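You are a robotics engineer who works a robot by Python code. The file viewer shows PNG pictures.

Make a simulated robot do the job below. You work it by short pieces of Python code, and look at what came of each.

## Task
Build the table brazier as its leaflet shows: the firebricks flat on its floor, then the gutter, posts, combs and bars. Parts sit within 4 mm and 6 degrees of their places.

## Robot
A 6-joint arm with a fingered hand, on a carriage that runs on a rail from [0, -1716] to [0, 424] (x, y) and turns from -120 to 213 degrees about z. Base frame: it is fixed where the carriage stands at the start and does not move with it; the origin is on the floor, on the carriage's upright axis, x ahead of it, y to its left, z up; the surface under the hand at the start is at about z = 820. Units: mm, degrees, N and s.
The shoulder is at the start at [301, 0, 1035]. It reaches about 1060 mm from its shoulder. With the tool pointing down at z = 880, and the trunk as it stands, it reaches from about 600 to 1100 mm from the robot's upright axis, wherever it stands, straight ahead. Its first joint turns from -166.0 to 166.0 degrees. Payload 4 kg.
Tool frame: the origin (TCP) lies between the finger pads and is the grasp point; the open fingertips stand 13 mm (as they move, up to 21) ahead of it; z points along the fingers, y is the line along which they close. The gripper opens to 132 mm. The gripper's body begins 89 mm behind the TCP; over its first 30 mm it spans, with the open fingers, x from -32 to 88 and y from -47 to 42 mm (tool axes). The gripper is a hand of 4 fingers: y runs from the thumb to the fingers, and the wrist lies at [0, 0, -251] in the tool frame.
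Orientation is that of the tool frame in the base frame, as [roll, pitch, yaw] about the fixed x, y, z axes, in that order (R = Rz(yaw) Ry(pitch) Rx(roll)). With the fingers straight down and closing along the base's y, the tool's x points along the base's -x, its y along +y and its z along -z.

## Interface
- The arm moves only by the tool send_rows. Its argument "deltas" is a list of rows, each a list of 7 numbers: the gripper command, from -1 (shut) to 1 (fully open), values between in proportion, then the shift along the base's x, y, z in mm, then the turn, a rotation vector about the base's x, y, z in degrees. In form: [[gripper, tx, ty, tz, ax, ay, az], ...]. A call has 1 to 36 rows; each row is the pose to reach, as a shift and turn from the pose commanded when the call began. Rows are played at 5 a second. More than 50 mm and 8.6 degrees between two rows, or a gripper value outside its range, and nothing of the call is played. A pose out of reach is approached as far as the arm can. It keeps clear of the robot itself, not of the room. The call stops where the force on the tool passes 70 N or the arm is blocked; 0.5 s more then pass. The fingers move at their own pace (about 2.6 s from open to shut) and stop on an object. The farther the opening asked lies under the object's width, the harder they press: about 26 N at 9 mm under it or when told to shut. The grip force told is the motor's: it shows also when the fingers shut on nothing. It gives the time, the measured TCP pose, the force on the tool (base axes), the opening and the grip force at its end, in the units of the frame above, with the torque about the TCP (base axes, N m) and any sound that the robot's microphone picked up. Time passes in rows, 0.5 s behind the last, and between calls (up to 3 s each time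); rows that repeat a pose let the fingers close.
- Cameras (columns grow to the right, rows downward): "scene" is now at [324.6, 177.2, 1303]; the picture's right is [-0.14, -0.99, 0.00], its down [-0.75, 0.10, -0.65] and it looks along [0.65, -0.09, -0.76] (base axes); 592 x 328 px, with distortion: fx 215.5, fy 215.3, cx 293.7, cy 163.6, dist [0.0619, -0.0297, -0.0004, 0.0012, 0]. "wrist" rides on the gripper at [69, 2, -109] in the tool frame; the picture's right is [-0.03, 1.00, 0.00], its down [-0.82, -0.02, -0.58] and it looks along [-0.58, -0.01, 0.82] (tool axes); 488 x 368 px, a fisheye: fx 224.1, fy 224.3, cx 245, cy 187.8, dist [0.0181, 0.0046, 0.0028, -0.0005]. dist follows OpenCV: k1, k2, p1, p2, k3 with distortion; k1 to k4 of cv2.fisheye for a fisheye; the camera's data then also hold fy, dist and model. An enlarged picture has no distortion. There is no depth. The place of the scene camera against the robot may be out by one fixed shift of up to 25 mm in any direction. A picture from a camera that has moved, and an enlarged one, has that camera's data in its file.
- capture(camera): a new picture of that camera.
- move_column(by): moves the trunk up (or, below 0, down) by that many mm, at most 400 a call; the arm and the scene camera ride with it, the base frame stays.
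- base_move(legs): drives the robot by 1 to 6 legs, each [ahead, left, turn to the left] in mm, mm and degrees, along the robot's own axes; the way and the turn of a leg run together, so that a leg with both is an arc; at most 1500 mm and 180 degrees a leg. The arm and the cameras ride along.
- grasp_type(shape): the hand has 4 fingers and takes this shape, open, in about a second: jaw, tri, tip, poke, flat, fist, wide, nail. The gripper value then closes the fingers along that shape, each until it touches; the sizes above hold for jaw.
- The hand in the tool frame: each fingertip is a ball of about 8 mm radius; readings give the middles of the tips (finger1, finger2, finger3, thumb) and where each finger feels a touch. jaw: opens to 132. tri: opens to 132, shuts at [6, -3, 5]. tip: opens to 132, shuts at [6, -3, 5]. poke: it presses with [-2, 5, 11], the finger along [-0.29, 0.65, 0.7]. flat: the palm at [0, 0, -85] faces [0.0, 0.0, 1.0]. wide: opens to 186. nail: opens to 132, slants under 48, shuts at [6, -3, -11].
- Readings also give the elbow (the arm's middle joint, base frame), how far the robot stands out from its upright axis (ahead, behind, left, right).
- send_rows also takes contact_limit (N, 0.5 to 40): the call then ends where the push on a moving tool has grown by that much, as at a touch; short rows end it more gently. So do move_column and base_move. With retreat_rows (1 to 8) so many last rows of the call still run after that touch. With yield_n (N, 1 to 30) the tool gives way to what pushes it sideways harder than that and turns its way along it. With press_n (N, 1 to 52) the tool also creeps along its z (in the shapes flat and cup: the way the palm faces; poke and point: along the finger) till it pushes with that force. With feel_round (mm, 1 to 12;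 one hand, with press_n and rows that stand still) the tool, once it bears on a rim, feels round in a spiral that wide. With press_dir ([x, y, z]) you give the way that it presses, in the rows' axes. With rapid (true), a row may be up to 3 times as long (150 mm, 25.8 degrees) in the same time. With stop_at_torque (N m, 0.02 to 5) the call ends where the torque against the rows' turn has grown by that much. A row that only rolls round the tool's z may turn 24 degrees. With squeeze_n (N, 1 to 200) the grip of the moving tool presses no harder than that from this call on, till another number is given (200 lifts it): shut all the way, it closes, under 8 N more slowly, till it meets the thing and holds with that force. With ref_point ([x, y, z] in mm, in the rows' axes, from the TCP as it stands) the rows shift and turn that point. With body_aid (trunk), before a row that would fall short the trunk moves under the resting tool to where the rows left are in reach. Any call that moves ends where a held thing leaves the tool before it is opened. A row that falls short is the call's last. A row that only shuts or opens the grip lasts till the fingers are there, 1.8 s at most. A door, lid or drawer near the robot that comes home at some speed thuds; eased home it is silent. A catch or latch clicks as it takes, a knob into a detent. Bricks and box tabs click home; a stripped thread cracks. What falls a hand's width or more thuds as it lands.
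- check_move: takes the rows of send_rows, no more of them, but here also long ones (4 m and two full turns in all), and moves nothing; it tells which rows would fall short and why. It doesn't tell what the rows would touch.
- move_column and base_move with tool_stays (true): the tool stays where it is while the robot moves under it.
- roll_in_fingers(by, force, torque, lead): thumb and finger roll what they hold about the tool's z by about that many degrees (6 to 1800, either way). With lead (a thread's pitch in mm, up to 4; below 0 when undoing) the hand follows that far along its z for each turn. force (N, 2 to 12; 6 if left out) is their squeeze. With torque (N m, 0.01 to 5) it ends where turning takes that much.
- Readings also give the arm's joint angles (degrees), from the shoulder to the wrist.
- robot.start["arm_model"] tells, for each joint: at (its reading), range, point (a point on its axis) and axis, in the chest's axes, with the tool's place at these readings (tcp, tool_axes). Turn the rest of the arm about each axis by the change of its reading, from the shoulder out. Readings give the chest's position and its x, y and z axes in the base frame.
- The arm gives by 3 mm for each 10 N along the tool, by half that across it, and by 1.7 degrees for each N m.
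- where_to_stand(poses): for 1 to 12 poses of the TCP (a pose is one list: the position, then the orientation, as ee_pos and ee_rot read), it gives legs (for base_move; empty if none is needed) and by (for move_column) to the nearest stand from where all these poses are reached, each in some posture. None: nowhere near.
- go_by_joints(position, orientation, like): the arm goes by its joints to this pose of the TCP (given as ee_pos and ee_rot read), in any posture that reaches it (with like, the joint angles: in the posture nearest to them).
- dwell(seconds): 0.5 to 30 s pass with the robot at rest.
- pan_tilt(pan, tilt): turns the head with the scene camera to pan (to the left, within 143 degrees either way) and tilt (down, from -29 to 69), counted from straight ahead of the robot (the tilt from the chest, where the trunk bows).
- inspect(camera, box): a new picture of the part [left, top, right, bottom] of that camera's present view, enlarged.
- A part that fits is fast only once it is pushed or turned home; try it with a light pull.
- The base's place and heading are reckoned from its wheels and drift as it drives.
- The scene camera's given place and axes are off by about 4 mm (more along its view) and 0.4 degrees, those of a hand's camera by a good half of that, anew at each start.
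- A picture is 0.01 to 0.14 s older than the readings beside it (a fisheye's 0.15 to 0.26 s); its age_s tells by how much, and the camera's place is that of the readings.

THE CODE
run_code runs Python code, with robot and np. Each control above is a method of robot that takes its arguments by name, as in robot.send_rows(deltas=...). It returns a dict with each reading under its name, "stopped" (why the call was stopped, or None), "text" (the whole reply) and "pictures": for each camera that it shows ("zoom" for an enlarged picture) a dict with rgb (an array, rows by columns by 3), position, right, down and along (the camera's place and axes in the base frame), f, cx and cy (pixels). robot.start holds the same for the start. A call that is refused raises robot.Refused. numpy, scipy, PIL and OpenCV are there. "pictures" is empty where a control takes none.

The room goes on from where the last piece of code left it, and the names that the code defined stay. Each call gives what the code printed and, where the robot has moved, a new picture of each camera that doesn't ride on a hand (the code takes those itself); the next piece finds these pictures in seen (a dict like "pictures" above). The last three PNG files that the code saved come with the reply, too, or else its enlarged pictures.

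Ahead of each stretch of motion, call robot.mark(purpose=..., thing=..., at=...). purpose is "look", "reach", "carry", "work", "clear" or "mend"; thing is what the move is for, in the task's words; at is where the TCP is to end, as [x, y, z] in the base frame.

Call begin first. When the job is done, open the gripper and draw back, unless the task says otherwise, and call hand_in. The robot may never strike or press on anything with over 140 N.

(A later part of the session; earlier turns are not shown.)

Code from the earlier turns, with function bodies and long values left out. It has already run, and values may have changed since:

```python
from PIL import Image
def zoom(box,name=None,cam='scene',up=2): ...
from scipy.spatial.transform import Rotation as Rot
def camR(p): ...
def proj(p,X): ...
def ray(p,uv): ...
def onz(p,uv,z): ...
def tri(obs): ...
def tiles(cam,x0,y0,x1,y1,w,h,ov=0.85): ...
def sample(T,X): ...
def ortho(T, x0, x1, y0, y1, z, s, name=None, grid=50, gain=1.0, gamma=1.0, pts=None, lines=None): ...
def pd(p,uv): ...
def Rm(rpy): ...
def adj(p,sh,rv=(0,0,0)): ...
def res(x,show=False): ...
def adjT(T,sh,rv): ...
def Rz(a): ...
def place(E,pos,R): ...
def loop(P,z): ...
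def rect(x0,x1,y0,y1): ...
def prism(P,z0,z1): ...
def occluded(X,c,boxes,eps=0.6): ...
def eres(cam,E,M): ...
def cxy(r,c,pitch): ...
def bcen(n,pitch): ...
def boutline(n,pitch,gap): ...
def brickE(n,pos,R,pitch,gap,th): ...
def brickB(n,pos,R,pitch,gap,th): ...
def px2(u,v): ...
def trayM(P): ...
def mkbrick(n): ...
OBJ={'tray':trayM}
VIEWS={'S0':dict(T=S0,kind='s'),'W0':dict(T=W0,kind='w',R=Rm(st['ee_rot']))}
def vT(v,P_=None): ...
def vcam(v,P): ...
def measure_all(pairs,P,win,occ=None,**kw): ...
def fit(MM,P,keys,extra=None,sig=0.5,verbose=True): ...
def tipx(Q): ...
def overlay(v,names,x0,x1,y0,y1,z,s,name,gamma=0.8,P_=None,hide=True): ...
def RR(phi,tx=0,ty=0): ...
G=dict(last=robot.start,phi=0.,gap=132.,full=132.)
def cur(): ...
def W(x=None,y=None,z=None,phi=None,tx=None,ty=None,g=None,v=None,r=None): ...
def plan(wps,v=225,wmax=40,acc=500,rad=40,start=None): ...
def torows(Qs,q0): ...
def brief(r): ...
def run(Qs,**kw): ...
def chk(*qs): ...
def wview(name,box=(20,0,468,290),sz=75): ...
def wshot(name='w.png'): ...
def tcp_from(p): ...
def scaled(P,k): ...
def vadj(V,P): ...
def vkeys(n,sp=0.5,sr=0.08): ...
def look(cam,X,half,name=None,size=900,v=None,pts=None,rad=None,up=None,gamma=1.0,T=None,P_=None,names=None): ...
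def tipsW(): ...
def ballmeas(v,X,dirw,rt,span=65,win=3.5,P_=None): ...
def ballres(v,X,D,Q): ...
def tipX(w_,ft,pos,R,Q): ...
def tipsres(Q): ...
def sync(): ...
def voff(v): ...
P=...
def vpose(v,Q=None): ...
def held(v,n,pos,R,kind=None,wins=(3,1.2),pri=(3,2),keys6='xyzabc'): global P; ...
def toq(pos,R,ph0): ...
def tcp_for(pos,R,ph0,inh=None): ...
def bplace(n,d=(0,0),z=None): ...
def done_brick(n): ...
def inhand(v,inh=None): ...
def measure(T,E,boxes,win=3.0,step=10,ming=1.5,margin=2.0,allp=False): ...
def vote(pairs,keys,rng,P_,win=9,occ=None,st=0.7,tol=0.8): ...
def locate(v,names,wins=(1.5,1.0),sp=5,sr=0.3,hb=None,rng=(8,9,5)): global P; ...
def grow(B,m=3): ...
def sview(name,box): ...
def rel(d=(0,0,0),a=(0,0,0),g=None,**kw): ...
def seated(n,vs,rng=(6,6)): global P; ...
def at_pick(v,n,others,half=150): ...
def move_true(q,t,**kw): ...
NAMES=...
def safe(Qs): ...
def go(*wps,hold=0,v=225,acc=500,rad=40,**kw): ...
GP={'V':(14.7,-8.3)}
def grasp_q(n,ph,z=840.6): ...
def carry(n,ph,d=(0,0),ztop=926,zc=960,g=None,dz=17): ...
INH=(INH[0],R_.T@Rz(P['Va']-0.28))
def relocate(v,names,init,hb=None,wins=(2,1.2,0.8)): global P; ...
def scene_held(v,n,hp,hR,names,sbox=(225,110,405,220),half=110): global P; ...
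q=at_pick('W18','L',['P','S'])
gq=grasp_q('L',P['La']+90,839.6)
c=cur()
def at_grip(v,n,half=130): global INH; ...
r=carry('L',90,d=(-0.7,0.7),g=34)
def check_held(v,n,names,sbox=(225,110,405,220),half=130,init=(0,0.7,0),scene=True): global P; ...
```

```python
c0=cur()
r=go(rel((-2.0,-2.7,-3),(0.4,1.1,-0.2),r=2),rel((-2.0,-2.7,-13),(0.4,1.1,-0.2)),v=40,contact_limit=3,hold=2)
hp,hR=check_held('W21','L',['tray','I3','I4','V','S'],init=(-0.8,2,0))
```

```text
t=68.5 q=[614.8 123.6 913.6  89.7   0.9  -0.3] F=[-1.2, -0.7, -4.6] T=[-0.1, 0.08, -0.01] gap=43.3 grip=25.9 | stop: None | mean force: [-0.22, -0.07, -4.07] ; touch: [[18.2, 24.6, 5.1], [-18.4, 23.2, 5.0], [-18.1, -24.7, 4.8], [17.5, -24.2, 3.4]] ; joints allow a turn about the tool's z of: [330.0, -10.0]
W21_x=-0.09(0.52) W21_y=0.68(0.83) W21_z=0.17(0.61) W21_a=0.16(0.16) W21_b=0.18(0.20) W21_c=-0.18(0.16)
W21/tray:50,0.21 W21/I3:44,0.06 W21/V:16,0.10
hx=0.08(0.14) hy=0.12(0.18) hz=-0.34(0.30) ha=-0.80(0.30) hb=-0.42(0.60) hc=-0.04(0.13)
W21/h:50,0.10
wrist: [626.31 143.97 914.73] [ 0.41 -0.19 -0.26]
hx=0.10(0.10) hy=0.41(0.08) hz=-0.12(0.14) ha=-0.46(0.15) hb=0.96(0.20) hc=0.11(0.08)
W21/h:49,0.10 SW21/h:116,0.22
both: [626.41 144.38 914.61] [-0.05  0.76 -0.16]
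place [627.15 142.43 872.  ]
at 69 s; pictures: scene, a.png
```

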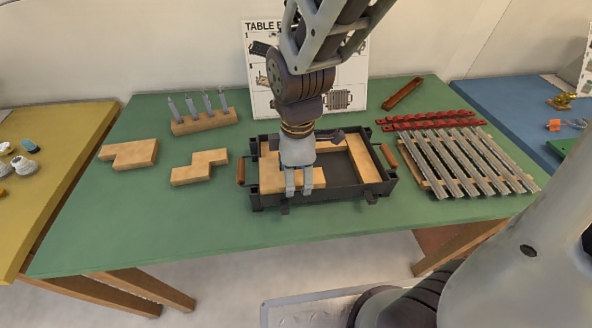

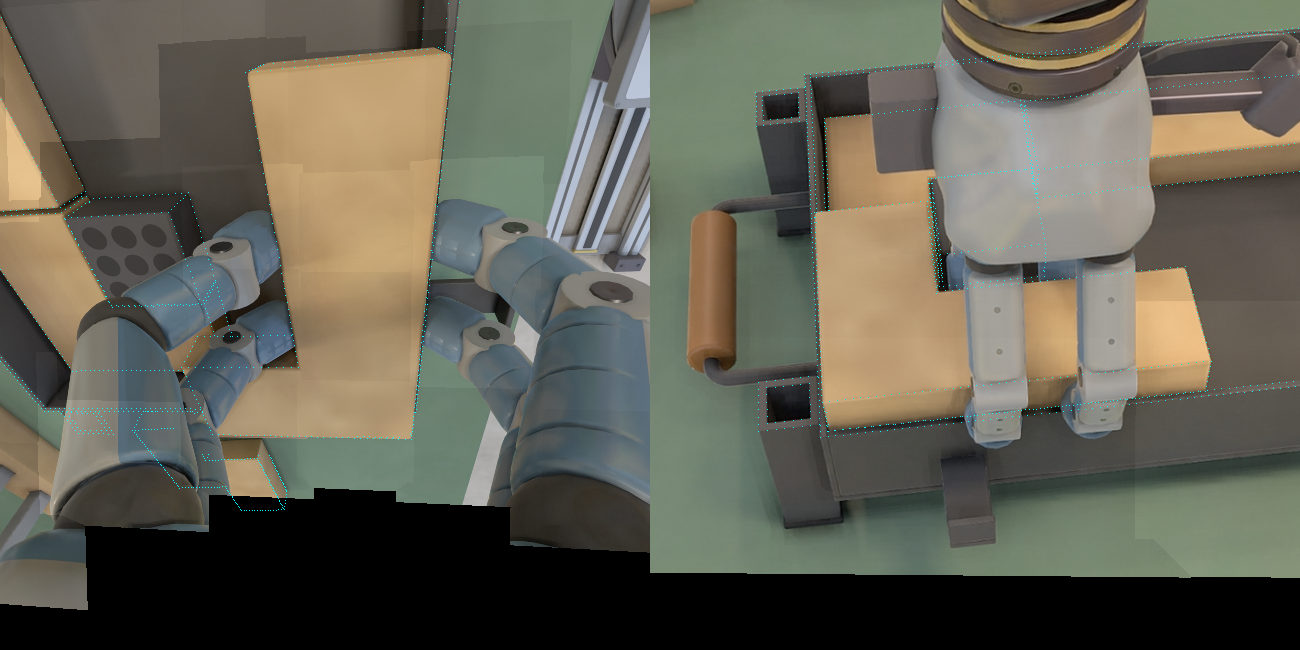

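```python
robot.mark(purpose='clear',thing=NAMES['L'],at=[650,200,960])
c=cur(); r=run(np.array([np.r_[c[:6],60]]*2))
c=cur(); r=go(W(c[0],c[1],c[2]+20,r=15),W(c[0]+45,c[1]+95,965,91,0,0,g=85),hold=1)
done_brick('L')
sync(); wview('W22'); relocate('W22',['tray','I3','I4','V','S'],(0,0.7,0),wins=(4,2,1)); T=sview('S22',(225,110,405,220)); seated('L',['W22'])
overlay('W22',['tray','I3','I4','V','L'],570,820,-130,240,872,2.5,'a.png',gamma=0.7)
```

```text
t=70.1 q=[614.8  123.7  913.5   89.7    1.2   -0.41] F=[0.6, 1.0, 0.5] T=[0.01, 0.0, 0.0] gap=59.6 grip=0.0 | stop: None | mean force: [-0.24, -0.03, -1.0] ; joints allow a turn about the tool's z of: [330.0, -10.0]
t=71.8 q=[658.4 218.6 964.4  91.   -0.2  -0.1] F=[1.2, 0.0, -0.4] T=[0.02, 0.01, -0.01] gap=82.1 grip=0.1 | stop: None | joints allow a turn about the tool's z of: [320.0, -20.0]
W22_x=-1.14(0.53) W22_y=1.18(0.19) W22_z=-0.92(0.19) W22_a=0.11(0.04) W22_b=0.12(0.13) W22_c=-0.03(0.02)
W22/tray:135,0.06 W22/I3:26,0.15 W22/V:51,0.33 W22/S:37,0.07
vote [-1.1 -3.2] 304 next 287 [-1.1  1. ]
Lx=626.39(0.11) Ly=139.41(0.18) La=0.09(0.15)
W22/L:38,0.10
L off its place by [-0.76 -3.02] 0.14
at 72 s; pictures: scene, a.png
```

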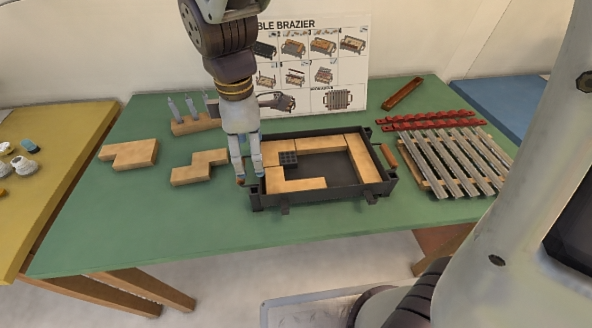

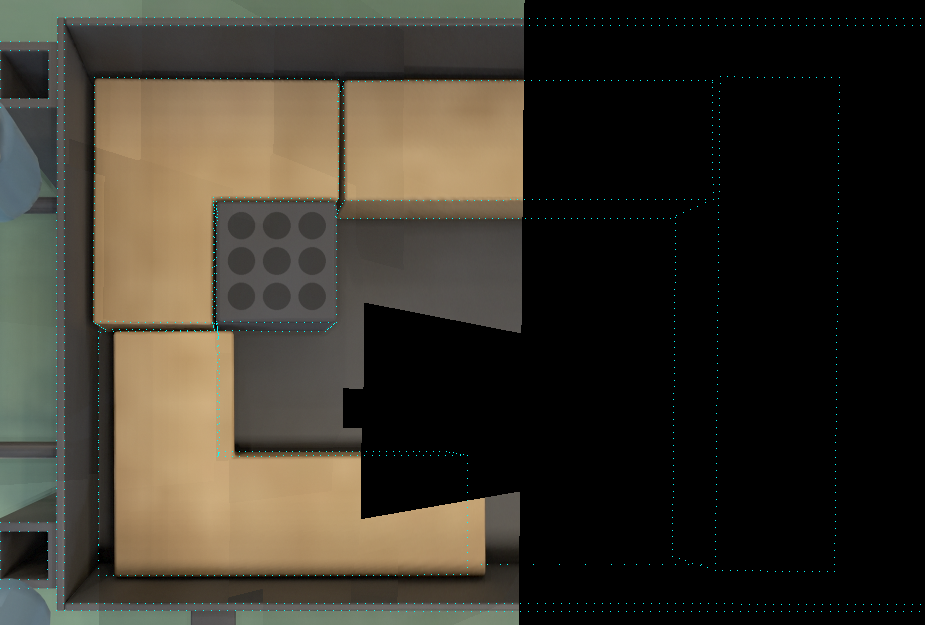

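```python
P['Ly']=133.; seated('L',['W22','S22'],rng=(4,4))
overlay('S22',['tray','I3','I4','V','L'],570,820,-130,240,872,2.5,'a.png',gamma=0.7)
```

```text
vote [0.2 0.2] 632 next 446 [3.7 0.2]
Lx=626.55(0.10) Ly=133.00(0.11) La=0.16(0.12)
W22/L:53,0.20 S22/L:30,0.28
L off its place by [-0.6  -9.44] 0.2
at 72 s; pictures: a.png
```

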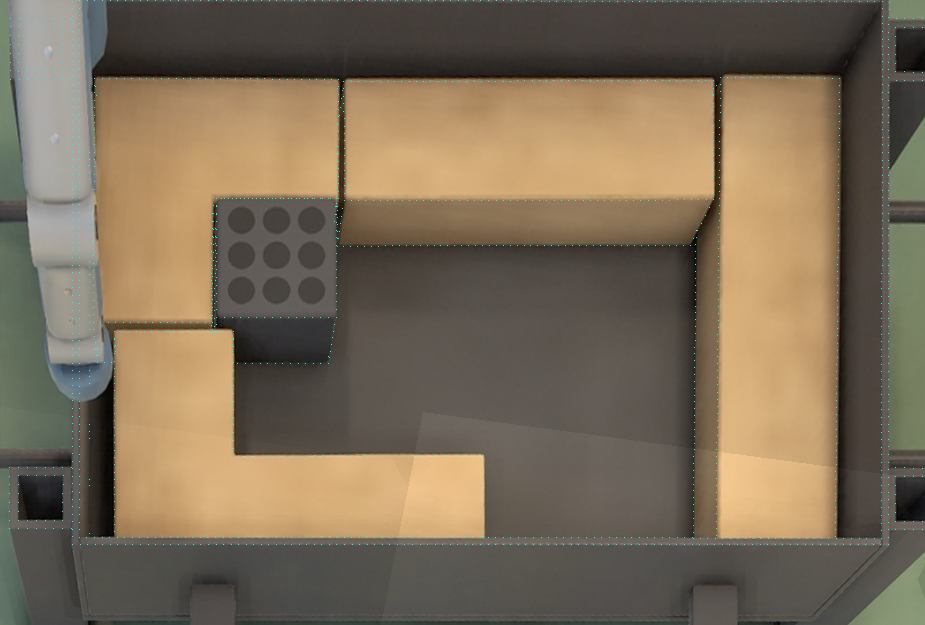

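```python
robot.mark(purpose='mend',thing=NAMES['L'],at=[668,24,870])
r=go(W(668,10,945,80,0,0,g=74,r=30),W(668,3,871,80,0,0,g=74,v=150),hold=1); print(r['fingertips'],tipsW())
```

```text
t=74.0 q=[666.3    2.9  870.3   80.     0.02   0.1 ] F=[-0.7, -0.6, 0.6] T=[0.0, 0.02, 0.0] gap=74.9 grip=0.1 | stop: None | joints allow a turn about the tool's z of: [340.0, 0.0]
[[17.5, 44.4, 4.5], [-17.9, 44.9, 5.6], [-18.2, -44.7, 6.8], [18.1, -46.1, 5.1]] [[619.53  -6.62 865.88]
 [625.18  28.33 864.78]
 [713.47  13.06 863.42]
 [708.55 -22.93 865.12]]
at 74 s; pictures: scene
```

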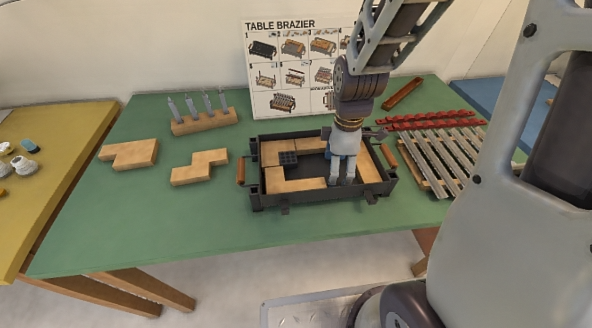

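```python
assert not G['last']['stopped'] and abs(G['last']['wrist_force'][2])<2.5
tp=tipsW(); dy=56.8-9.5+1.5-tp[1,1]; print(dy)
r=go(rel((0,dy,0)),v=30,contact_limit=7,hold=2); print(tipsW())
T=sview('S23',(225,110,405,220)); P['Ly']=142.; seated('L',['S23'])
overlay('S23',['tray','I3','I4','V','L'],570,820,-130,240,872,2.5,'a.png',gamma=0.7)
```

```text
20.473452709738673
t=75.5 q=[667.8   21.5  868.6   80.3   -0.1    0.02] F=[-0.6, -0.7, -0.2] T=[0.0, -0.02, 0.02] gap=74.9 grip=0.1 | stop: None | mean force: [-0.01, -1.13, -0.24] ; touch: [-, [-25.4, 51.9, -4.9], -, -] ; joints allow a turn about the tool's z of: [340.0, 0.0]
[[621.08  11.72 864.13]
 [626.56  46.7  862.97]
 [714.93  31.9  861.77]
 [710.19  -4.12 863.53]]
vote [1. 1.] 198 next 158 [ 1.  -2.5]
Lx=627.49(0.18) Ly=142.83(0.17) La=0.06(0.20)
S23/L:33,0.14
L off its place by [0.35 0.4 ] 0.11
at 75 s; pictures: scene, a.png
```

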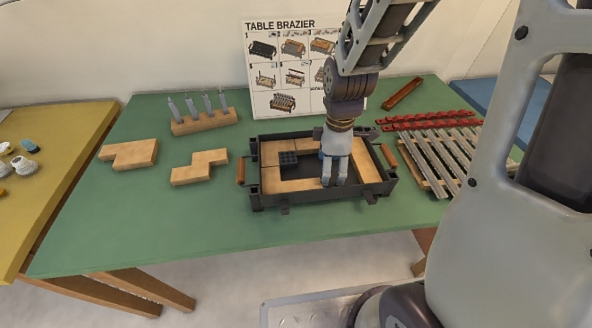

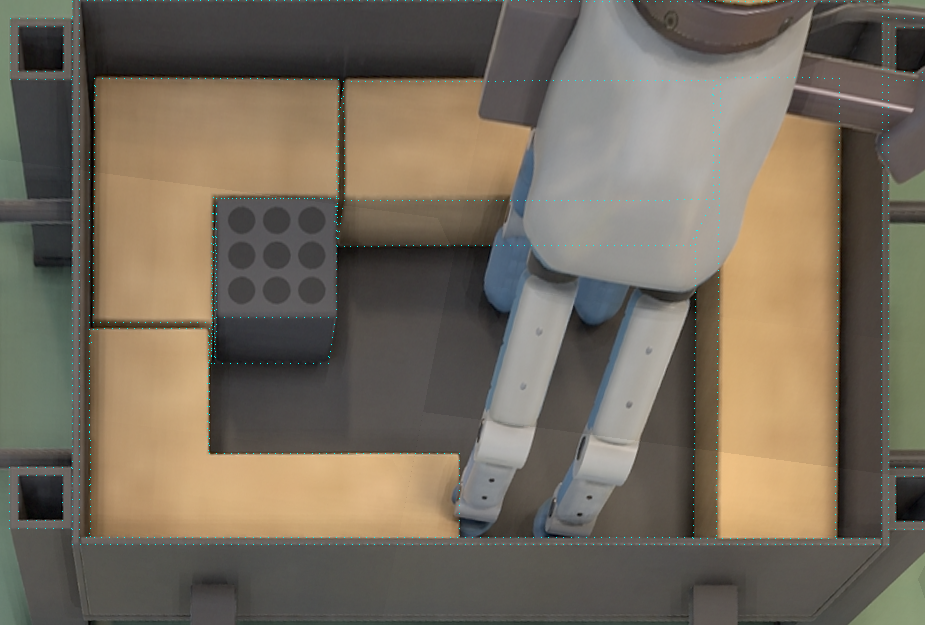

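```python
GP['P']=(0,5.)
gq=grasp_q('P',P['Pa']); print(gq)
robot.mark(purpose='reach',thing=NAMES['P'],at=[round(a) for a in gq[:3]])
c=cur()
r=go(W(c[0]+1,c[1]-4,c[2]+12,v=80,r=6),W(c[0]+3,c[1]-2,955,r=40),W(gq[0]-15,gq[1]-60,950,gq[3],0,0,g=118,r=60),W(gq[0],gq[1],878,gq[3],0,0,g=118),hold=2); print(r['fingertips'])
def at_pick(v,n,others,half=150):
    sync(); wview(v); relocate(v,[n]+others,(0,0.5,0),wins=(4,2,1)); p,R=vpose(v); q=toq(p,R,G['phi']); print('true',q,'read',cur()[:6])
    look('wrist',[P[n+'x'],P[n+'y'],835],half,'a.png',v=v,T=VIEWS[v]['T'],names=[n]+others,size=650); return q
q=at_pick('W24','P',['S'])
```

```text
[827.9  585.95 840.6   95.37   0.     0.  ]
t=79.6 q=[826.9  586.7  878.6   95.4    0.09   0.11] F=[0.4, 0.5, 0.1] T=[0.0, 0.0, 0.01] gap=114.2 grip=0.1 | stop: None | mean force: [-0.01, 0.3, -0.07] ; joints allow a turn about the tool's z of: [310.0, -30.0]
[[18.1, 66.5, 4.1], [-17.9, 66.5, 5.1], [-18.3, -66.6, 5.1], [18.1, -66.0, 5.6]]
W24_x=0.55(0.64) W24_y=1.66(0.45) W24_z=-0.59(0.27) W24_a=0.00(0.15) W24_b=0.03(0.22) W24_c=-0.05(0.05)
W24/P:64,0.05 W24/S:19,0.11
true [826.77 589.66 879.17  95.34   0.11   0.36] read [826.22 587.99 879.76  95.39   0.11   0.33]
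at 80 s; pictures: scene, a.png
```

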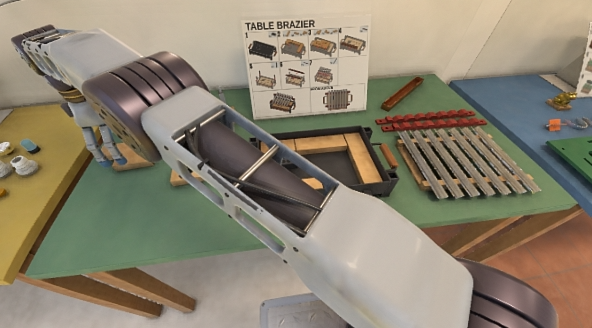

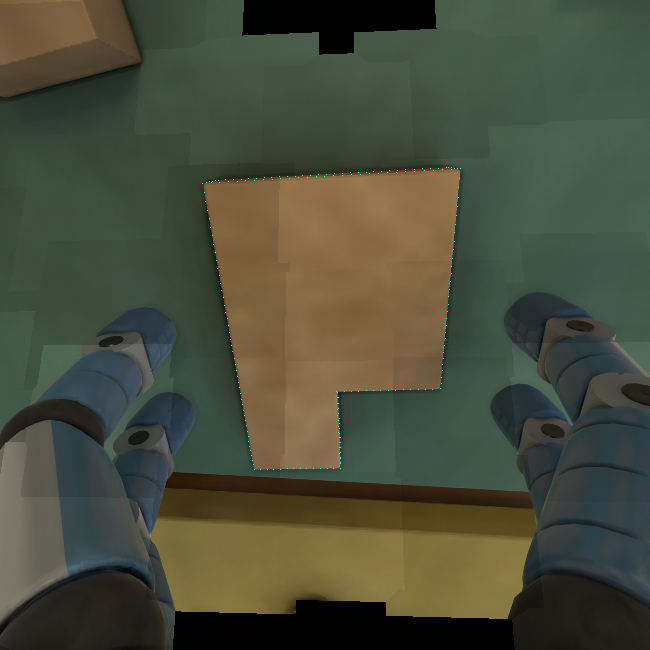

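```python
gq=grasp_q('P',P['Pa'],840.3)
r=go(move_true(q,gq),v=100)
c=cur(); r=run(np.array([np.r_[c[:6],82]]*3)); print(r['fingertips'])
at_grip('W25','P')
assert r['grip_force']>18 and 85<r['finger_gap']<99
r=carry('P',0,d=(-0.6,-0.3),g=82,dz=40)
hp,hR=check_held('W26','P',['tray','I3','I4','V','L'])
```

```text
t=80.6 q=[828.1  583.4  841.5   95.3    0.04  -0.4 ] F=[0.3, 0.6, 0.0] T=[-0.01, -0.01, 0.02] gap=114.2 grip=0.0 | stop: None | joints allow a turn about the tool's z of: [310.0, -30.0]
t=82.0 q=[827.8  583.6  841.5   95.3    0.04  -0.4 ] F=[-2.5, 0.3, -0.4] T=[-0.05, -0.02, -0.02] gap=90.7 grip=25.8 | stop: None | mean force: [-0.9, -0.31, 0.2] ; touch: [[18.2, 48.3, 5.8], [-17.0, 48.2, 5.5], [-18.1, -50.8, 4.3], [18.7, -49.9, 4.9]] ; joints allow a turn about the tool's z of: [310.0, -30.0]
[[18.1, 53.1, 6.0], [-17.9, 53.1, 4.6], [-18.4, -54.0, 4.7], [18.3, -53.9, 5.7]]
hx=1.04(0.12) hy=-1.42(0.09) hz=-0.52(0.17) hc=0.15(0.09)
W25/h:82,0.10
tcp [828.18 584.64 841.45  95.32  -0.03  -0.24] brick [833.92 585.   838.59] in hand [ 0.17 -5.73  2.89]
[654.12   5.35 928.87  -0.25  -0.23   0.06]
t=86.2 q=[655.8   3.7 927.   -0.3  -0.4   0. ] F=[0.2, -0.4, -5.8] T=[-0.03, -0.04, 0.01] gap=90.3 grip=23.5 | stop: None | mean force: [-0.11, 0.02, -6.11] ; touch: [[17.8, 48.3, 5.1], [-18.5, 48.7, 5.0], [-17.9, -50.0, 5.0], [18.3, -50.3, 5.8]] ; joints allow a turn about the tool's z of: [260.0, -80.0]
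[[18.1, 51.6, 4.3], [-17.9, 53.1, 4.6], [-18.4, -54.0, 4.7], [18.3, -53.9, 5.7]]
W26_x=0.70(0.21) W26_y=1.57(0.59) W26_z=-0.98(0.22) W26_a=0.11(0.11) W26_b=-0.03(0.08) W26_c=-0.09(0.03)
W26/tray:116,0.19 W26/I3:6,0.05 W26/I4:11,0.48 W26/V:9,0.19 W26/L:62,0.16
hx=0.03(0.12) hy=-0.52(0.17) hz=-0.20(0.22) ha=0.60(0.43) hb=-0.75(0.22) hc=0.11(0.10)
W26/h:84,0.11
wrist: [656.86  -0.55 922.88] [ 0.62 -0.81  0.02]
hx=0.27(0.09) hy=-0.03(0.08) hz=0.10(0.14) ha=-0.45(0.19) hb=0.30(0.10) hc=0.02(0.07)
W26/h:84,0.12 SW26/h:109,0.15
both: [657.13  -0.58 922.98] [ 0.17 -0.52  0.04]
place [654.53  -0.09 872.  ]
at 86 s; pictures: scene, a.png
```

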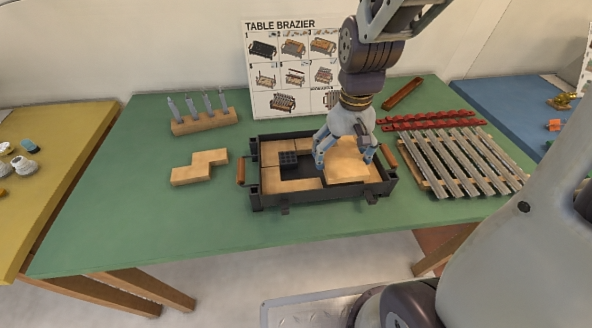

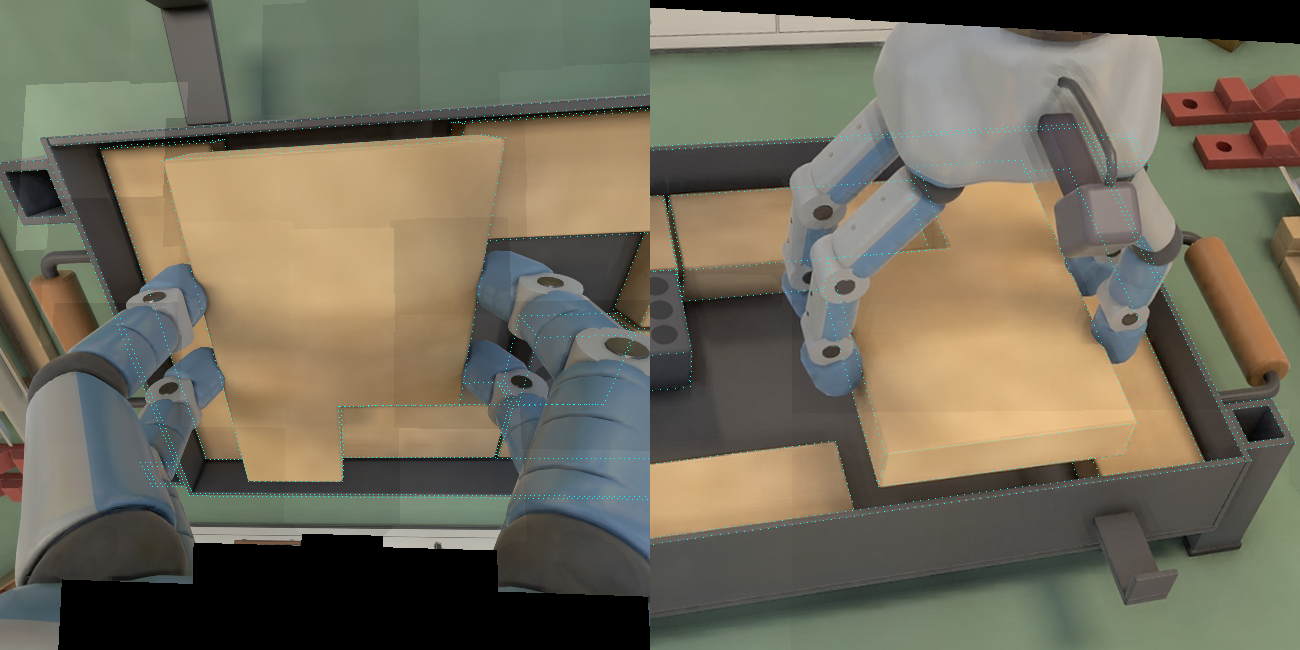

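```python
r=go(rel((-1.5,0.2,-8),(0,0,0.3),r=5),rel((-2.8,0.2,-22),(0,0,0.4),r=5),rel((-2.8,0.2,-38),(0,0,0.4)),v=40,contact_limit=3.5,hold=2)
hp,hR=check_held('W27','P',['tray','I3','I4','V','L'],init=(0.5,1.2,-0.5))
```

```text
t=88.6 q=[652.6   4.7 889.8  -0.2  -0.2   0.5] F=[-0.5, 0.5, -5.0] T=[0.02, -0.01, -0.03] gap=90.3 grip=23.5 | stop: stopped in row 8: the force on the tool changed by as much as was asked; the commanded pose now lies on the row's line, as far along as the tool got | mean force: [0.32, 0.57, -2.73] ; touch: [[17.4, 48.2, 5.4], [-17.6, 47.4, 5.0], [-18.5, -50.5, 4.9], [17.8, -49.9, 4.9]] ; joints allow a turn about the tool's z of: [260.0, -80.0] ; stopped in row 8: the force on the tool changed by as much as was asked; the commanded pose now lies on the row's line, as far along as the tool got
W27_x=0.01(0.19) W27_y=0.98(0.58) W27_z=-0.51(0.25) W27_a=-0.04(0.11) W27_b=-0.30(0.09) W27_c=-0.15(0.04)
W27/tray:79,0.19 W27/I3:10,0.07 W27/I4:9,0.06 W27/V:5,0.26 W27/L:41,0.18
hx=0.67(0.11) hy=-0.41(0.16) hz=-0.65(0.22) ha=-0.00(0.38) hb=-0.55(0.20) hc=0.04(0.10)
W27/h:83,0.17
wrist: [653.79  -0.31 885.9 ] [ 0.15 -0.46 -0.08]
hx=0.04(0.11) hy=-0.15(0.09) hz=0.15(0.20) ha=0.04(0.24) hb=0.09(0.18) hc=0.07(0.08)
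W27/h:83,0.16 SW27/h:60,0.26
both: [653.83  -0.46 886.04] [ 0.19 -0.37 -0.01]
place [654.53  -0.09 872.  ]
at 89 s; pictures: scene, a.png
```

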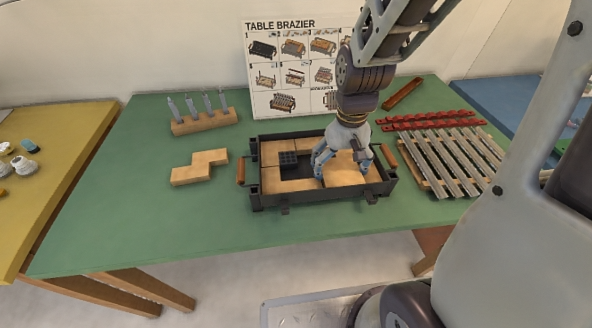

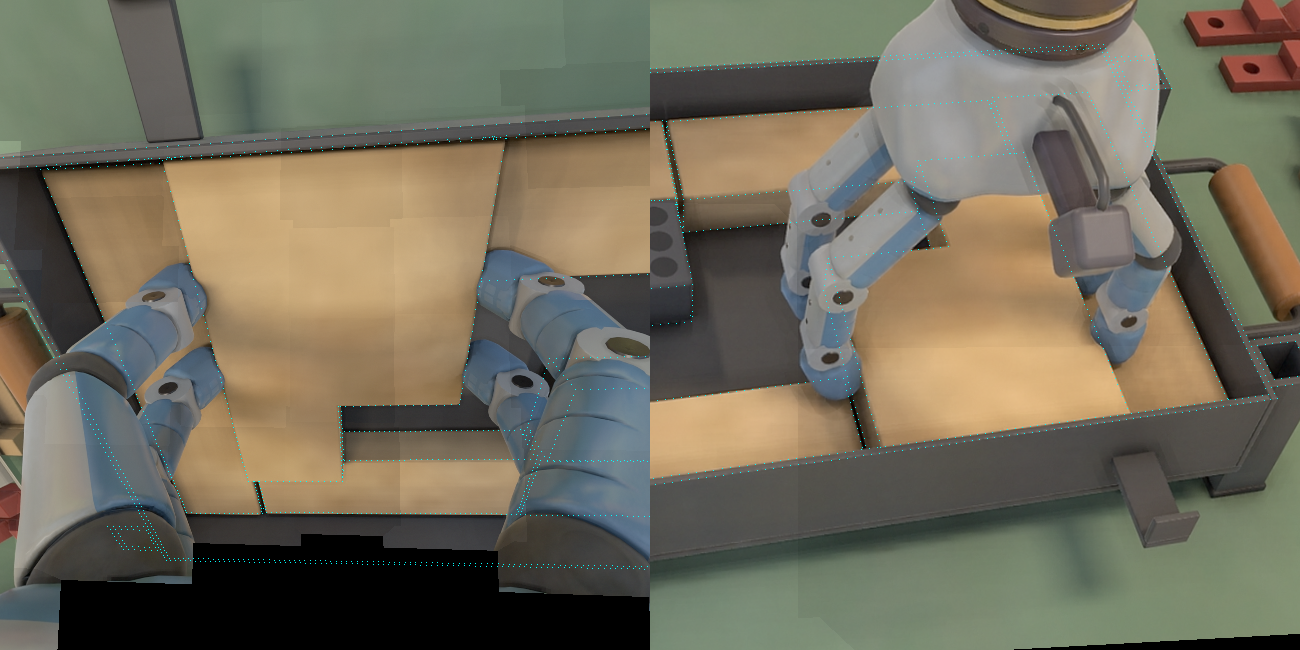

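```python
robot.mark(purpose='clear',thing=NAMES['P'],at=[660,30,960])
c=cur(); c[2]+=0.5; r=run(np.array([np.r_[c[:6],108]]*2))
done_brick('P')
GP['S']=(0,0); gq=grasp_q('S',P['Sa']-90); print(gq)
robot.mark(purpose='reach',thing=NAMES['S'],at=[round(a) for a in gq[:3]])
c=cur()
r=go(W(c[0],c[1],c[2]+25,v=100,r=12),W(c[0]+5,c[1]+20,960,-6,0,0,r=45),W(gq[0]-8,gq[1]-30,952,gq[3],0,0,g=118,r=45),W(gq[0],gq[1],878,gq[3],0,0,g=118),hold=2)
q=at_pick('W28','S',['tray'])
T=sview('S28',(225,110,405,220)); seated('P',['S28'])
overlay('S28',['tray','I3','I4','V','L','P'],570,820,-130,240,872,2.5,'b.png',gamma=0.7)
```

```text
t=90.1 q=[651.5   5.4 889.4  -0.2  -0.3   0.5] F=[0.6, -0.2, 0.3] T=[0.03, 0.02, 0.0] gap=107.5 grip=0.1 | stop: None | joints allow a turn about the tool's z of: [260.0, -80.0]
[756.27 377.57 840.6  -84.6    0.     0.  ]
t=93.8 q=[757.9  377.1  881.   -84.6    0.01  -0.1 ] F=[0.2, -0.1, -0.2] T=[0.03, -0.04, 0.0] gap=116.0 grip=0.1 | stop: None | mean force: [0.1, 0.67, 0.33] ; joints allow a turn about the tool's z of: [130.0, -200.0]
W28_x=-1.51(0.74) W28_y=0.72(0.60) W28_z=0.63(0.43) W28_a=-0.02(0.21) W28_b=-0.03(0.25) W28_c=0.09(0.09)
W28/S:71,0.07
true [757.86 378.45 880.37 -84.53  -0.1   -0.32] read [759.2  377.75 879.72 -84.62  -0.08  -0.29]
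vote [-0.4 -1.1] 83 next 71 [-0.4  5.9]
Px=654.32(0.34) Py=-0.79(0.22) Pa=-0.53(0.28)
S28/P:21,0.18
P off its place by [-0.21 -0.7 ] -0.48
at 94 s; pictures: scene, a.png, b.png
```

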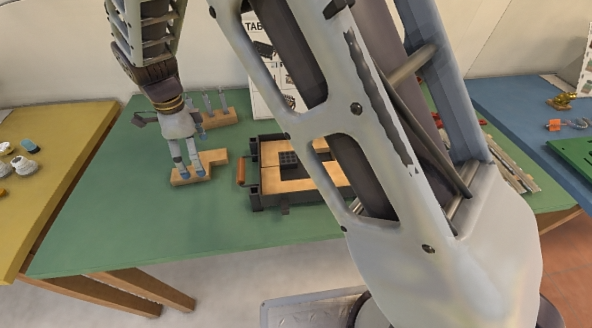

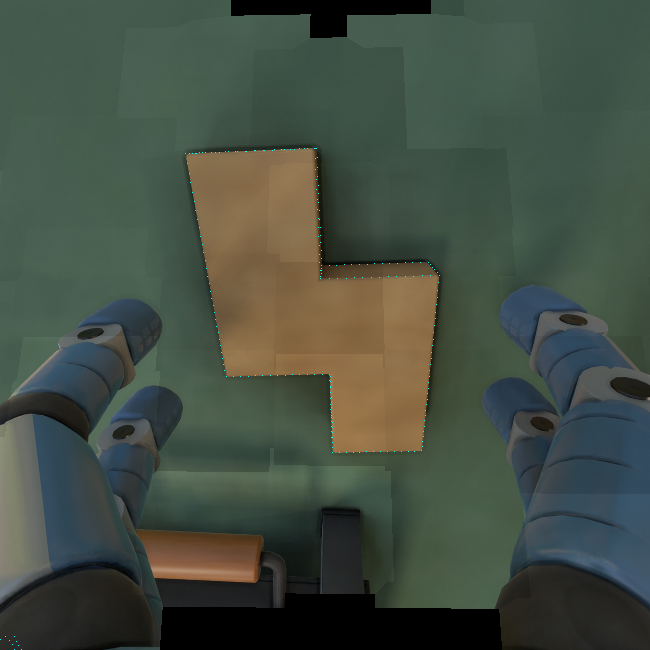

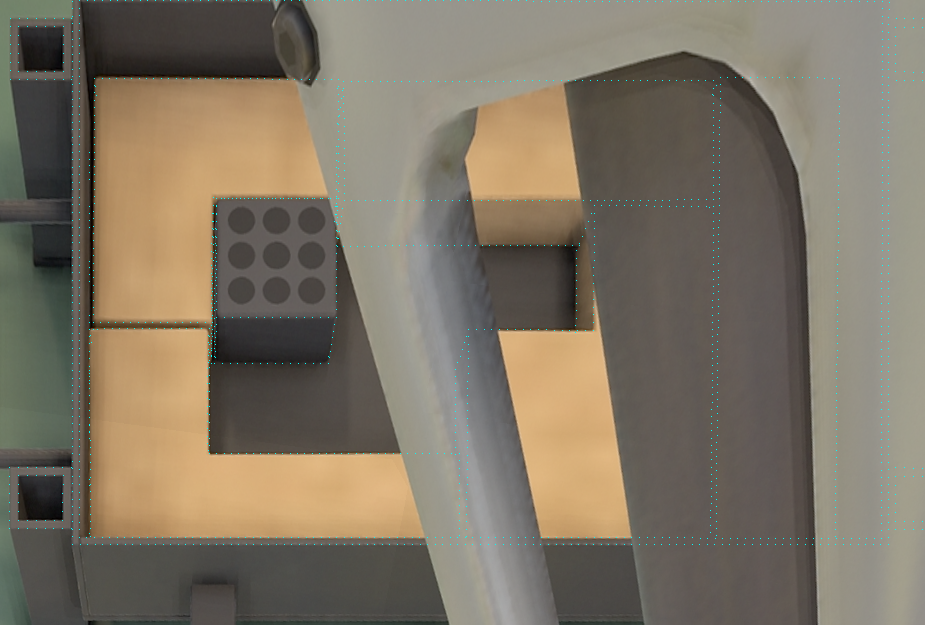

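```python
gq=grasp_q('S',P['Sa']-90,840.3)
r=go(move_true(q,gq),v=100)
c=cur(); r=run(np.array([np.r_[c[:6],82]]*3)); print(r['fingertips'])
at_grip('W29','S')
assert r['grip_force']>18 and 85<r['finger_gap']<99
r=carry('S',-90,d=(0,-0.2),g=82,dz=17,ztop=903,zc=950)
hp,hR=check_held('W30','S',['tray','I3','I4','V','L','P'])
```

```text
t=94.9 q=[755.1  375.1  839.5  -84.7   -0.06   0.6 ] F=[0.5, -0.3, 0.1] T=[0.02, -0.01, 0.06] gap=116.0 grip=0.1 | stop: None | joints allow a turn about the tool's z of: [130.0, -200.0]
t=96.5 q=[755.5  375.5  839.8  -84.7    0.26   0.43] F=[1.6, 0.9, 0.6] T=[0.03, 0.02, 0.01] gap=91.0 grip=25.8 | stop: None | mean force: [0.94, 0.26, 0.16] ; touch: [[18.3, 47.8, 5.2], [-17.7, 47.1, 5.3], [-17.6, -50.7, 5.5], [18.8, -50.1, 4.5]] ; joints allow a turn about the tool's z of: [130.0, -200.0]
[[18.3, 52.9, 4.7], [-18.3, 52.6, 5.7], [-17.8, -53.8, 4.9], [18.2, -53.3, 6.0]]
hx=-2.64(0.09) hy=-2.00(0.11) hz=0.12(0.19) hc=-0.04(0.08)
W29/h:93,0.12
tcp [754.59 373.94 840.29 -84.65   0.07   0.33] brick [753.63 375.57 839.23] in hand [ 1.71 -0.8   1.07]
[690.4   77.96 904.06 -90.06   0.1    0.32]
t=98.1 q=[743.1  323.8  944.9  -85.9    0.5    0.04] F=[0.0, 0.0, 0.2] T=[-0.03, 0.04, -0.02] gap=80.6 grip=0.1 | stop: stopped in row 6: the held thing left the tool; the commanded pose is now the measured one | joints allow a turn about the tool's z of: [140.0, -200.0] ; stopped in row 6: the held thing left the tool; the commanded pose is now the measured one
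[[18.3, 48.8, 5.1], [-17.6, 47.7, 4.3], [-17.2, -48.3, 4.1], [17.4, -48.7, 5.8]]
W30_x=0.39(1.27) W30_y=-1.31(0.98) W30_z=-1.53(1.15) W30_a=0.30(0.21) W30_b=-0.10(0.26) W30_c=-0.00(0.22)
W30/tray:22,0.21 W30/I3:1,0.58 W30/V:14,0.47 W30/L:3,0.04
hx=-1.69(0.25) hy=-1.58(0.55) hz=1.38(0.59) ha=-1.18(0.94) hb=1.40(0.72) hc=-0.21(0.26)
W30/h:18,0.47
wrist: [740.99 322.85 943.98] [-0.62  1.01  3.94]
hx=-0.89(0.22) hy=0.27(0.48) hz=1.05(0.77) ha=0.41(0.79) hb=1.22(0.59) hc=0.30(0.21)
W30/h:17,0.29 SW30/h:4,0.49
both: [740.1  323.12 945.03] [-0.17  2.21  4.25]
place [689.59  79.88 872.  ]
at 98 s; pictures: scene, a.png
```

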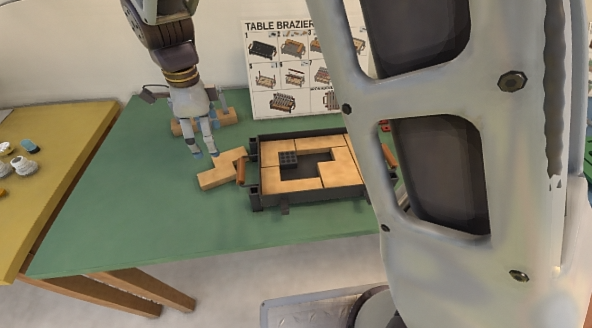

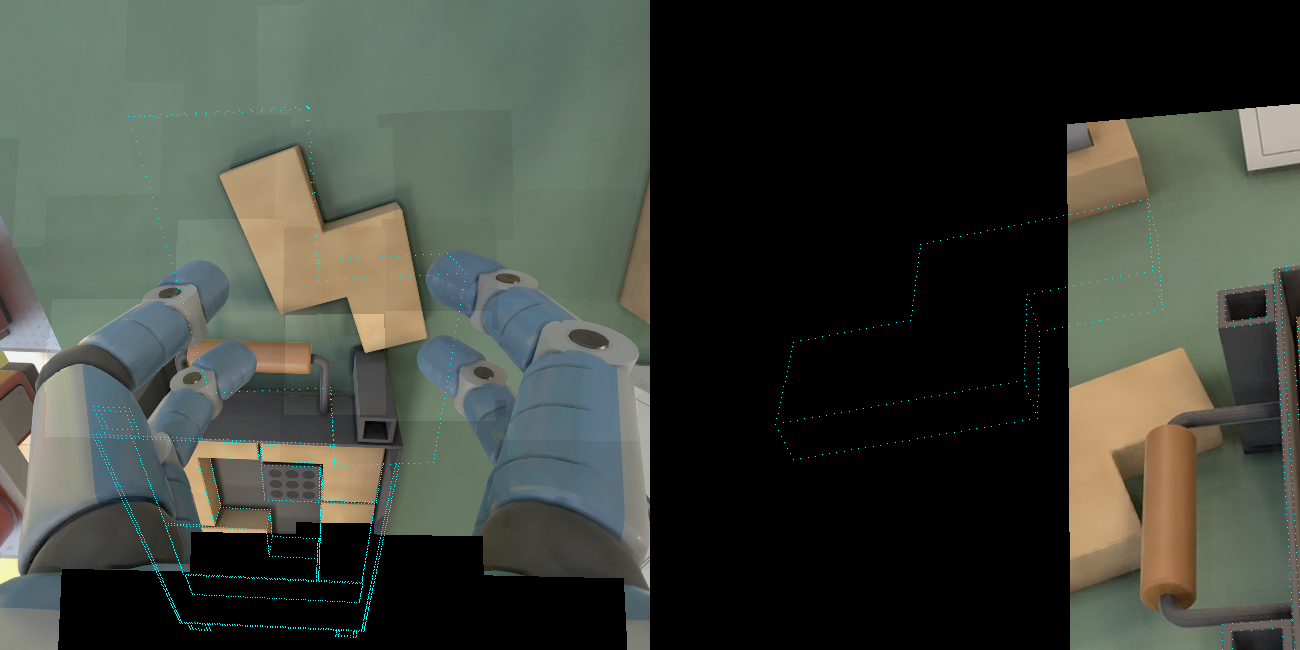

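```python
print(G['last']['text'])
T=sview('S31',(170,110,350,220))
OBJ.pop('h',None)
_=ortho(vT('S31'),600,850,180,430,839.2,3.5,'a.png',grid=50)
_=ortho(vT('W30'),600,850,180,430,839.2,3.5,'b.png',grid=50)
```

```text
time: 98.1
ee_pos: [743.1, 323.8, 944.9]
ee_rot: [-180.0, -0.5, 94.1]
wrist_force: [0.0, 0.0, 0.2]
wrist_torque: [-0.03, 0.04, -0.02]
finger_gap: 80.6
grip_force: 0.1
shape: wide
fingertips: [[18.3, 48.8, 5.1], [-17.6, 47.7, 4.3], [-17.2, -48.3, 4.1], [17.4, -48.7, 5.8]]
joint angles: [-36.1, 26.7, 0.0, 101.1, 0.5, 52.0, 31.7]
elbow: [483.8, 136.2, 1396.1]
joints allow a turn about the tool's z of: [140.0, -200.0]
trunk travel left (down, up): [-350.0, 278.0]
robot x, y, heading: [-2.5, 0.9, 0.0]
stands out: [817.0, 300.0, 654.0, 1946.0]
chest position: [301.6, -0.2, 1035.2]
chest axes: [[1.0, -0.0001, -0.0002], [0.0001, 1.0, -0.0001], [0.0002, 0.0001, 1.0]]
head pan, tilt: [-7.8, 49.4]
stopped in row 6: the held thing left the tool; the commanded pose is now the measured one
at 98 s; pictures: a.png, b.png
```

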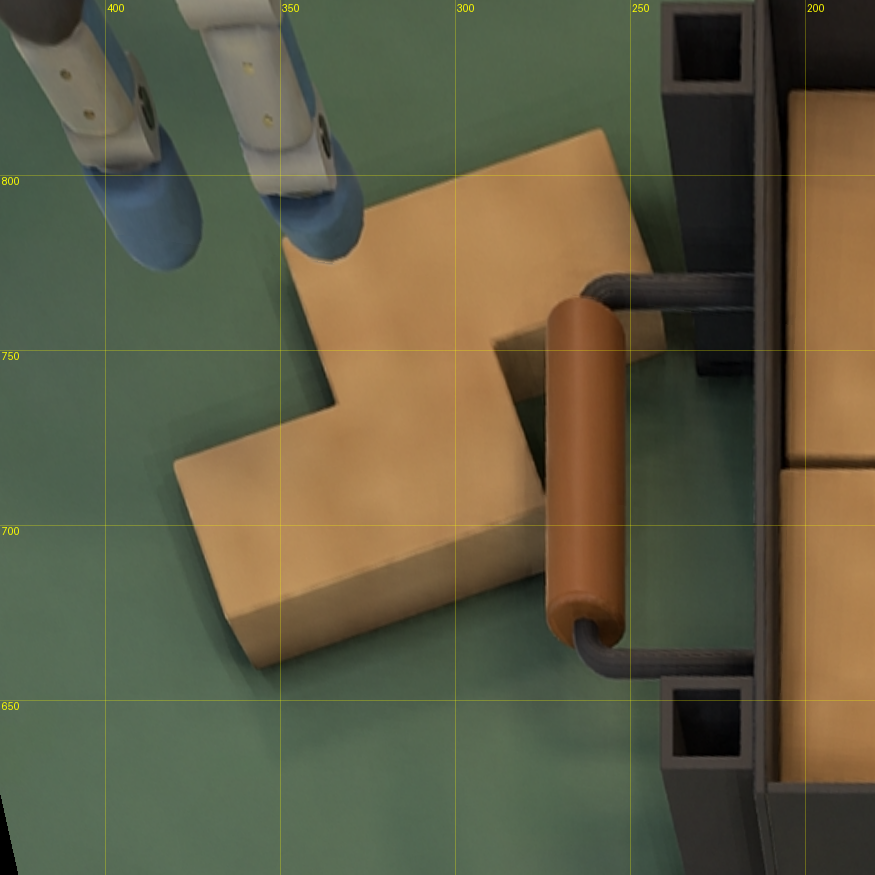

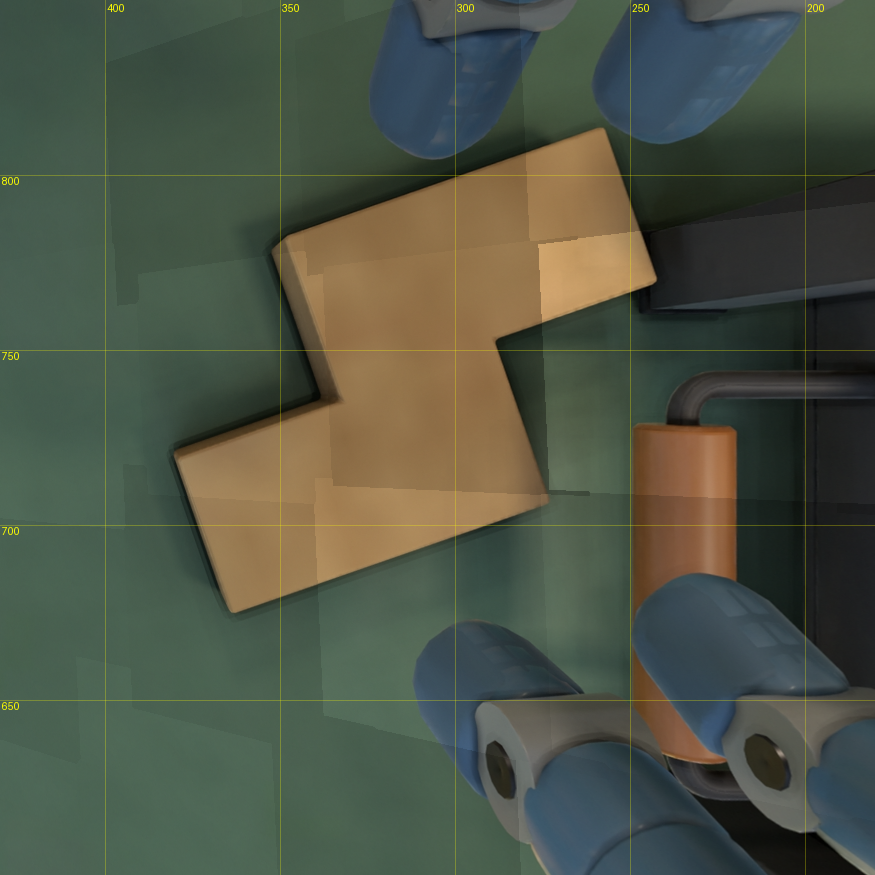

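```python
OBJ['S']=mkbrick('S'); P['Sx'],P['Sy'],P['Sa']=743.5,311.5,19.3
for win in(3,1.5,1):
    M=measure_all([('S31','S')],P,win); P=fit(M,P,['Sx','Sy','Sa'],verbose=win==1)
for n in('L','V','P'): seated(n,['S31'],rng=(3.5,3.5))
k=vkeys('S31',3,0.01); M=measure_all([('S31','tray')],P,1.5); _=fit(M,P,k[:2])
GP['S']=(0,20); gq=grasp_q('S',P['Sa']-90,838); print(gq)
robot.mark(purpose='mend',thing=NAMES['S'],at=[round(a) for a in gq[:3]])
r=go(W(gq[0],gq[1],900,gq[3],0,0,g=116,r=20),W(gq[0],gq[1],885,gq[3],0,0,g=116),v=120,hold=2)
q=at_pick('W32','S',['tray','V','L'])
```

```text
Sx=743.45(0.12) Sy=311.70(0.11) Sa=19.19(0.14)
S31/S:61,0.07
vote [0. 0.] 199 next 132 [ 0.  -3.5]
Lx=627.31(0.18) Ly=143.00(0.17) La=0.09(0.19)
S31/L:33,0.13
L off its place by [0.16 0.57] 0.14
vote [0. 0.] 312 next 276 [-3.5  0. ]
Vx=748.55(0.19) Vy=162.11(0.11) Va=-0.34(0.19)
S31/V:46,0.14
V off its place by [ 0.55 -1.05] -0.3
vote [0. 0.] 195 next 146 [3.5 0. ]
Px=654.24(0.22) Py=-0.89(0.15) Pa=-0.19(0.18)
S31/P:32,0.09
P off its place by [-0.29 -0.8 ] -0.15
S31_x=0.15(0.07) S31_y=-0.31(0.08)
S31/tray:182,0.13
[736.88 330.59 838.   -70.81   0.     0.  ]
t=99.5 q=[737.3  332.   883.7  -70.8    0.31   0.32] F=[-0.1, 0.4, 0.4] T=[0.02, 0.02, -0.02] gap=114.5 grip=0.1 | stop: None | mean force: [-0.11, -0.24, 0.3] ; joints allow a turn about the tool's z of: [150.0, -190.0]
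W32_x=-0.44(0.72) W32_y=0.77(0.59) W32_z=-0.12(0.51) W32_a=0.00(0.21) W32_b=-0.05(0.23) W32_c=0.20(0.09)
W32/S:73,0.08
true [737.31 332.39 883.62 -70.54   0.29   0.09] read [737.42 331.55 883.73 -70.75   0.28   0.13]
at 100 s; pictures: scene, a.png
```

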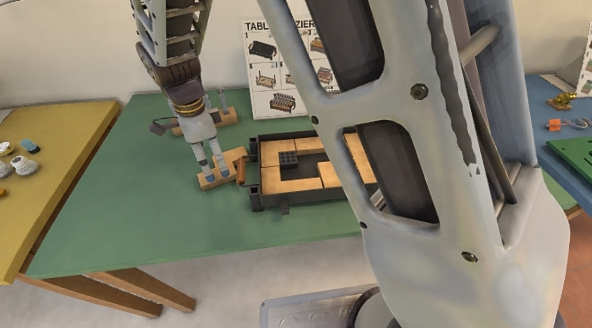

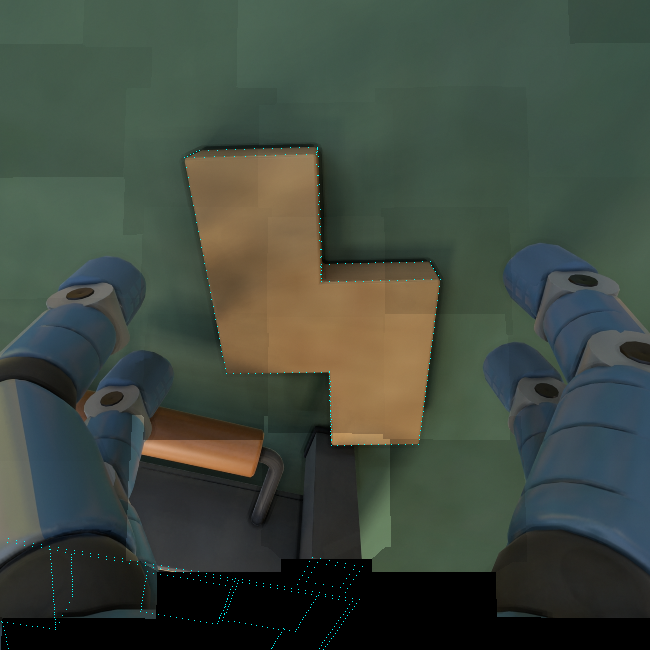

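```python
r=go(move_true(q,gq),v=100)
assert abs(r['wrist_force'][2])<2.5
c=cur(); r=run(np.array([np.r_[c[:6],91]]*2)); print(r['fingertips'])
r=go(rel((-6,21,0)),v=50,contact_limit=10)
c=cur(); r=run(np.array([np.r_[c[:6],114]]*2))
sync(); wview('W33'); vkeys('W33'); P['Sx']-=6; P['Sy']+=21
P=vote([('W33','S')],['Sx','Sy','Sa'],(6,6,5),P,occ=['S'])
for win in(3,1.5,1):
    M=measure_all([('W33','S')],P,win); P=fit(M,P,['Sx','Sy','Sa'],verbose=win==1)
print(cur()); _=look('wrist',[P['Sx'],P['Sy'],835],130,'a.png',v='W33',T=VIEWS['W33']['T'],names=['S'],size=700)
```

```text
t=100.8 q=[734.7  330.   837.1  -70.8   -0.16   0.47] F=[0.8, 0.4, 0.4] T=[-0.01, 0.0, 0.02] gap=115.0 grip=0.0 | stop: None | joints allow a turn about the tool's z of: [150.0, -190.0]
t=102.5 q=[736.   331.4  838.7  -71.4   -0.22   0.03] F=[0.7, 1.1, -0.1] T=[-0.01, 0.05, 0.05] gap=86.7 grip=2.5 | stop: None | mean force: [0.12, -0.18, 0.03] ; touch: [-, [-18.1, 51.6, 4.4], [-17.8, -46.3, 6.5], -] ; joints allow a turn about the tool's z of: [150.0, -190.0]
[[18.6, 44.4, 6.8], [-17.7, 57.3, 5.3], [-18.9, -53.6, 5.6], [17.7, -54.5, 6.2]]
t=103.1 q=[736.6  330.3  837.4  -71.3   -0.28  -0.1 ] F=[0.6, 0.8, 0.0] T=[-0.03, 0.03, 0.0] gap=92.5 grip=0.1 | stop: stopped in row 1: the held thing left the tool; the commanded pose is now the measured one | touch: [-, [-18.1, 50.2, 5.3], [-17.8, -48.5, 5.2], [17.9, -47.4, 5.2]] ; joints allow a turn about the tool's z of: [150.0, -190.0] ; stopped in row 1: the held thing left the tool; the commanded pose is now the measured one
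t=104.3 q=[736.7  330.   837.8  -71.3   -0.28  -0.1 ] F=[0.0, 0.1, -0.6] T=[-0.01, -0.01, 0.01] gap=112.6 grip=0.1 | stop: None | mean force: [0.1, 0.45, -0.01] ; joints allow a turn about the tool's z of: [150.0, -190.0]
vote [-1.8  4.5 -0.8] 297 next 296 [-0.4  0.3 -0.8]
Sx=737.18(2.47) Sy=333.04(7.68) Sa=18.03(0.14)
W33/S:29,0.09
[736.81 330.66 838.13 -71.23  -0.29  -0.26 114.  ]
at 104 s; pictures: scene, a.png
```

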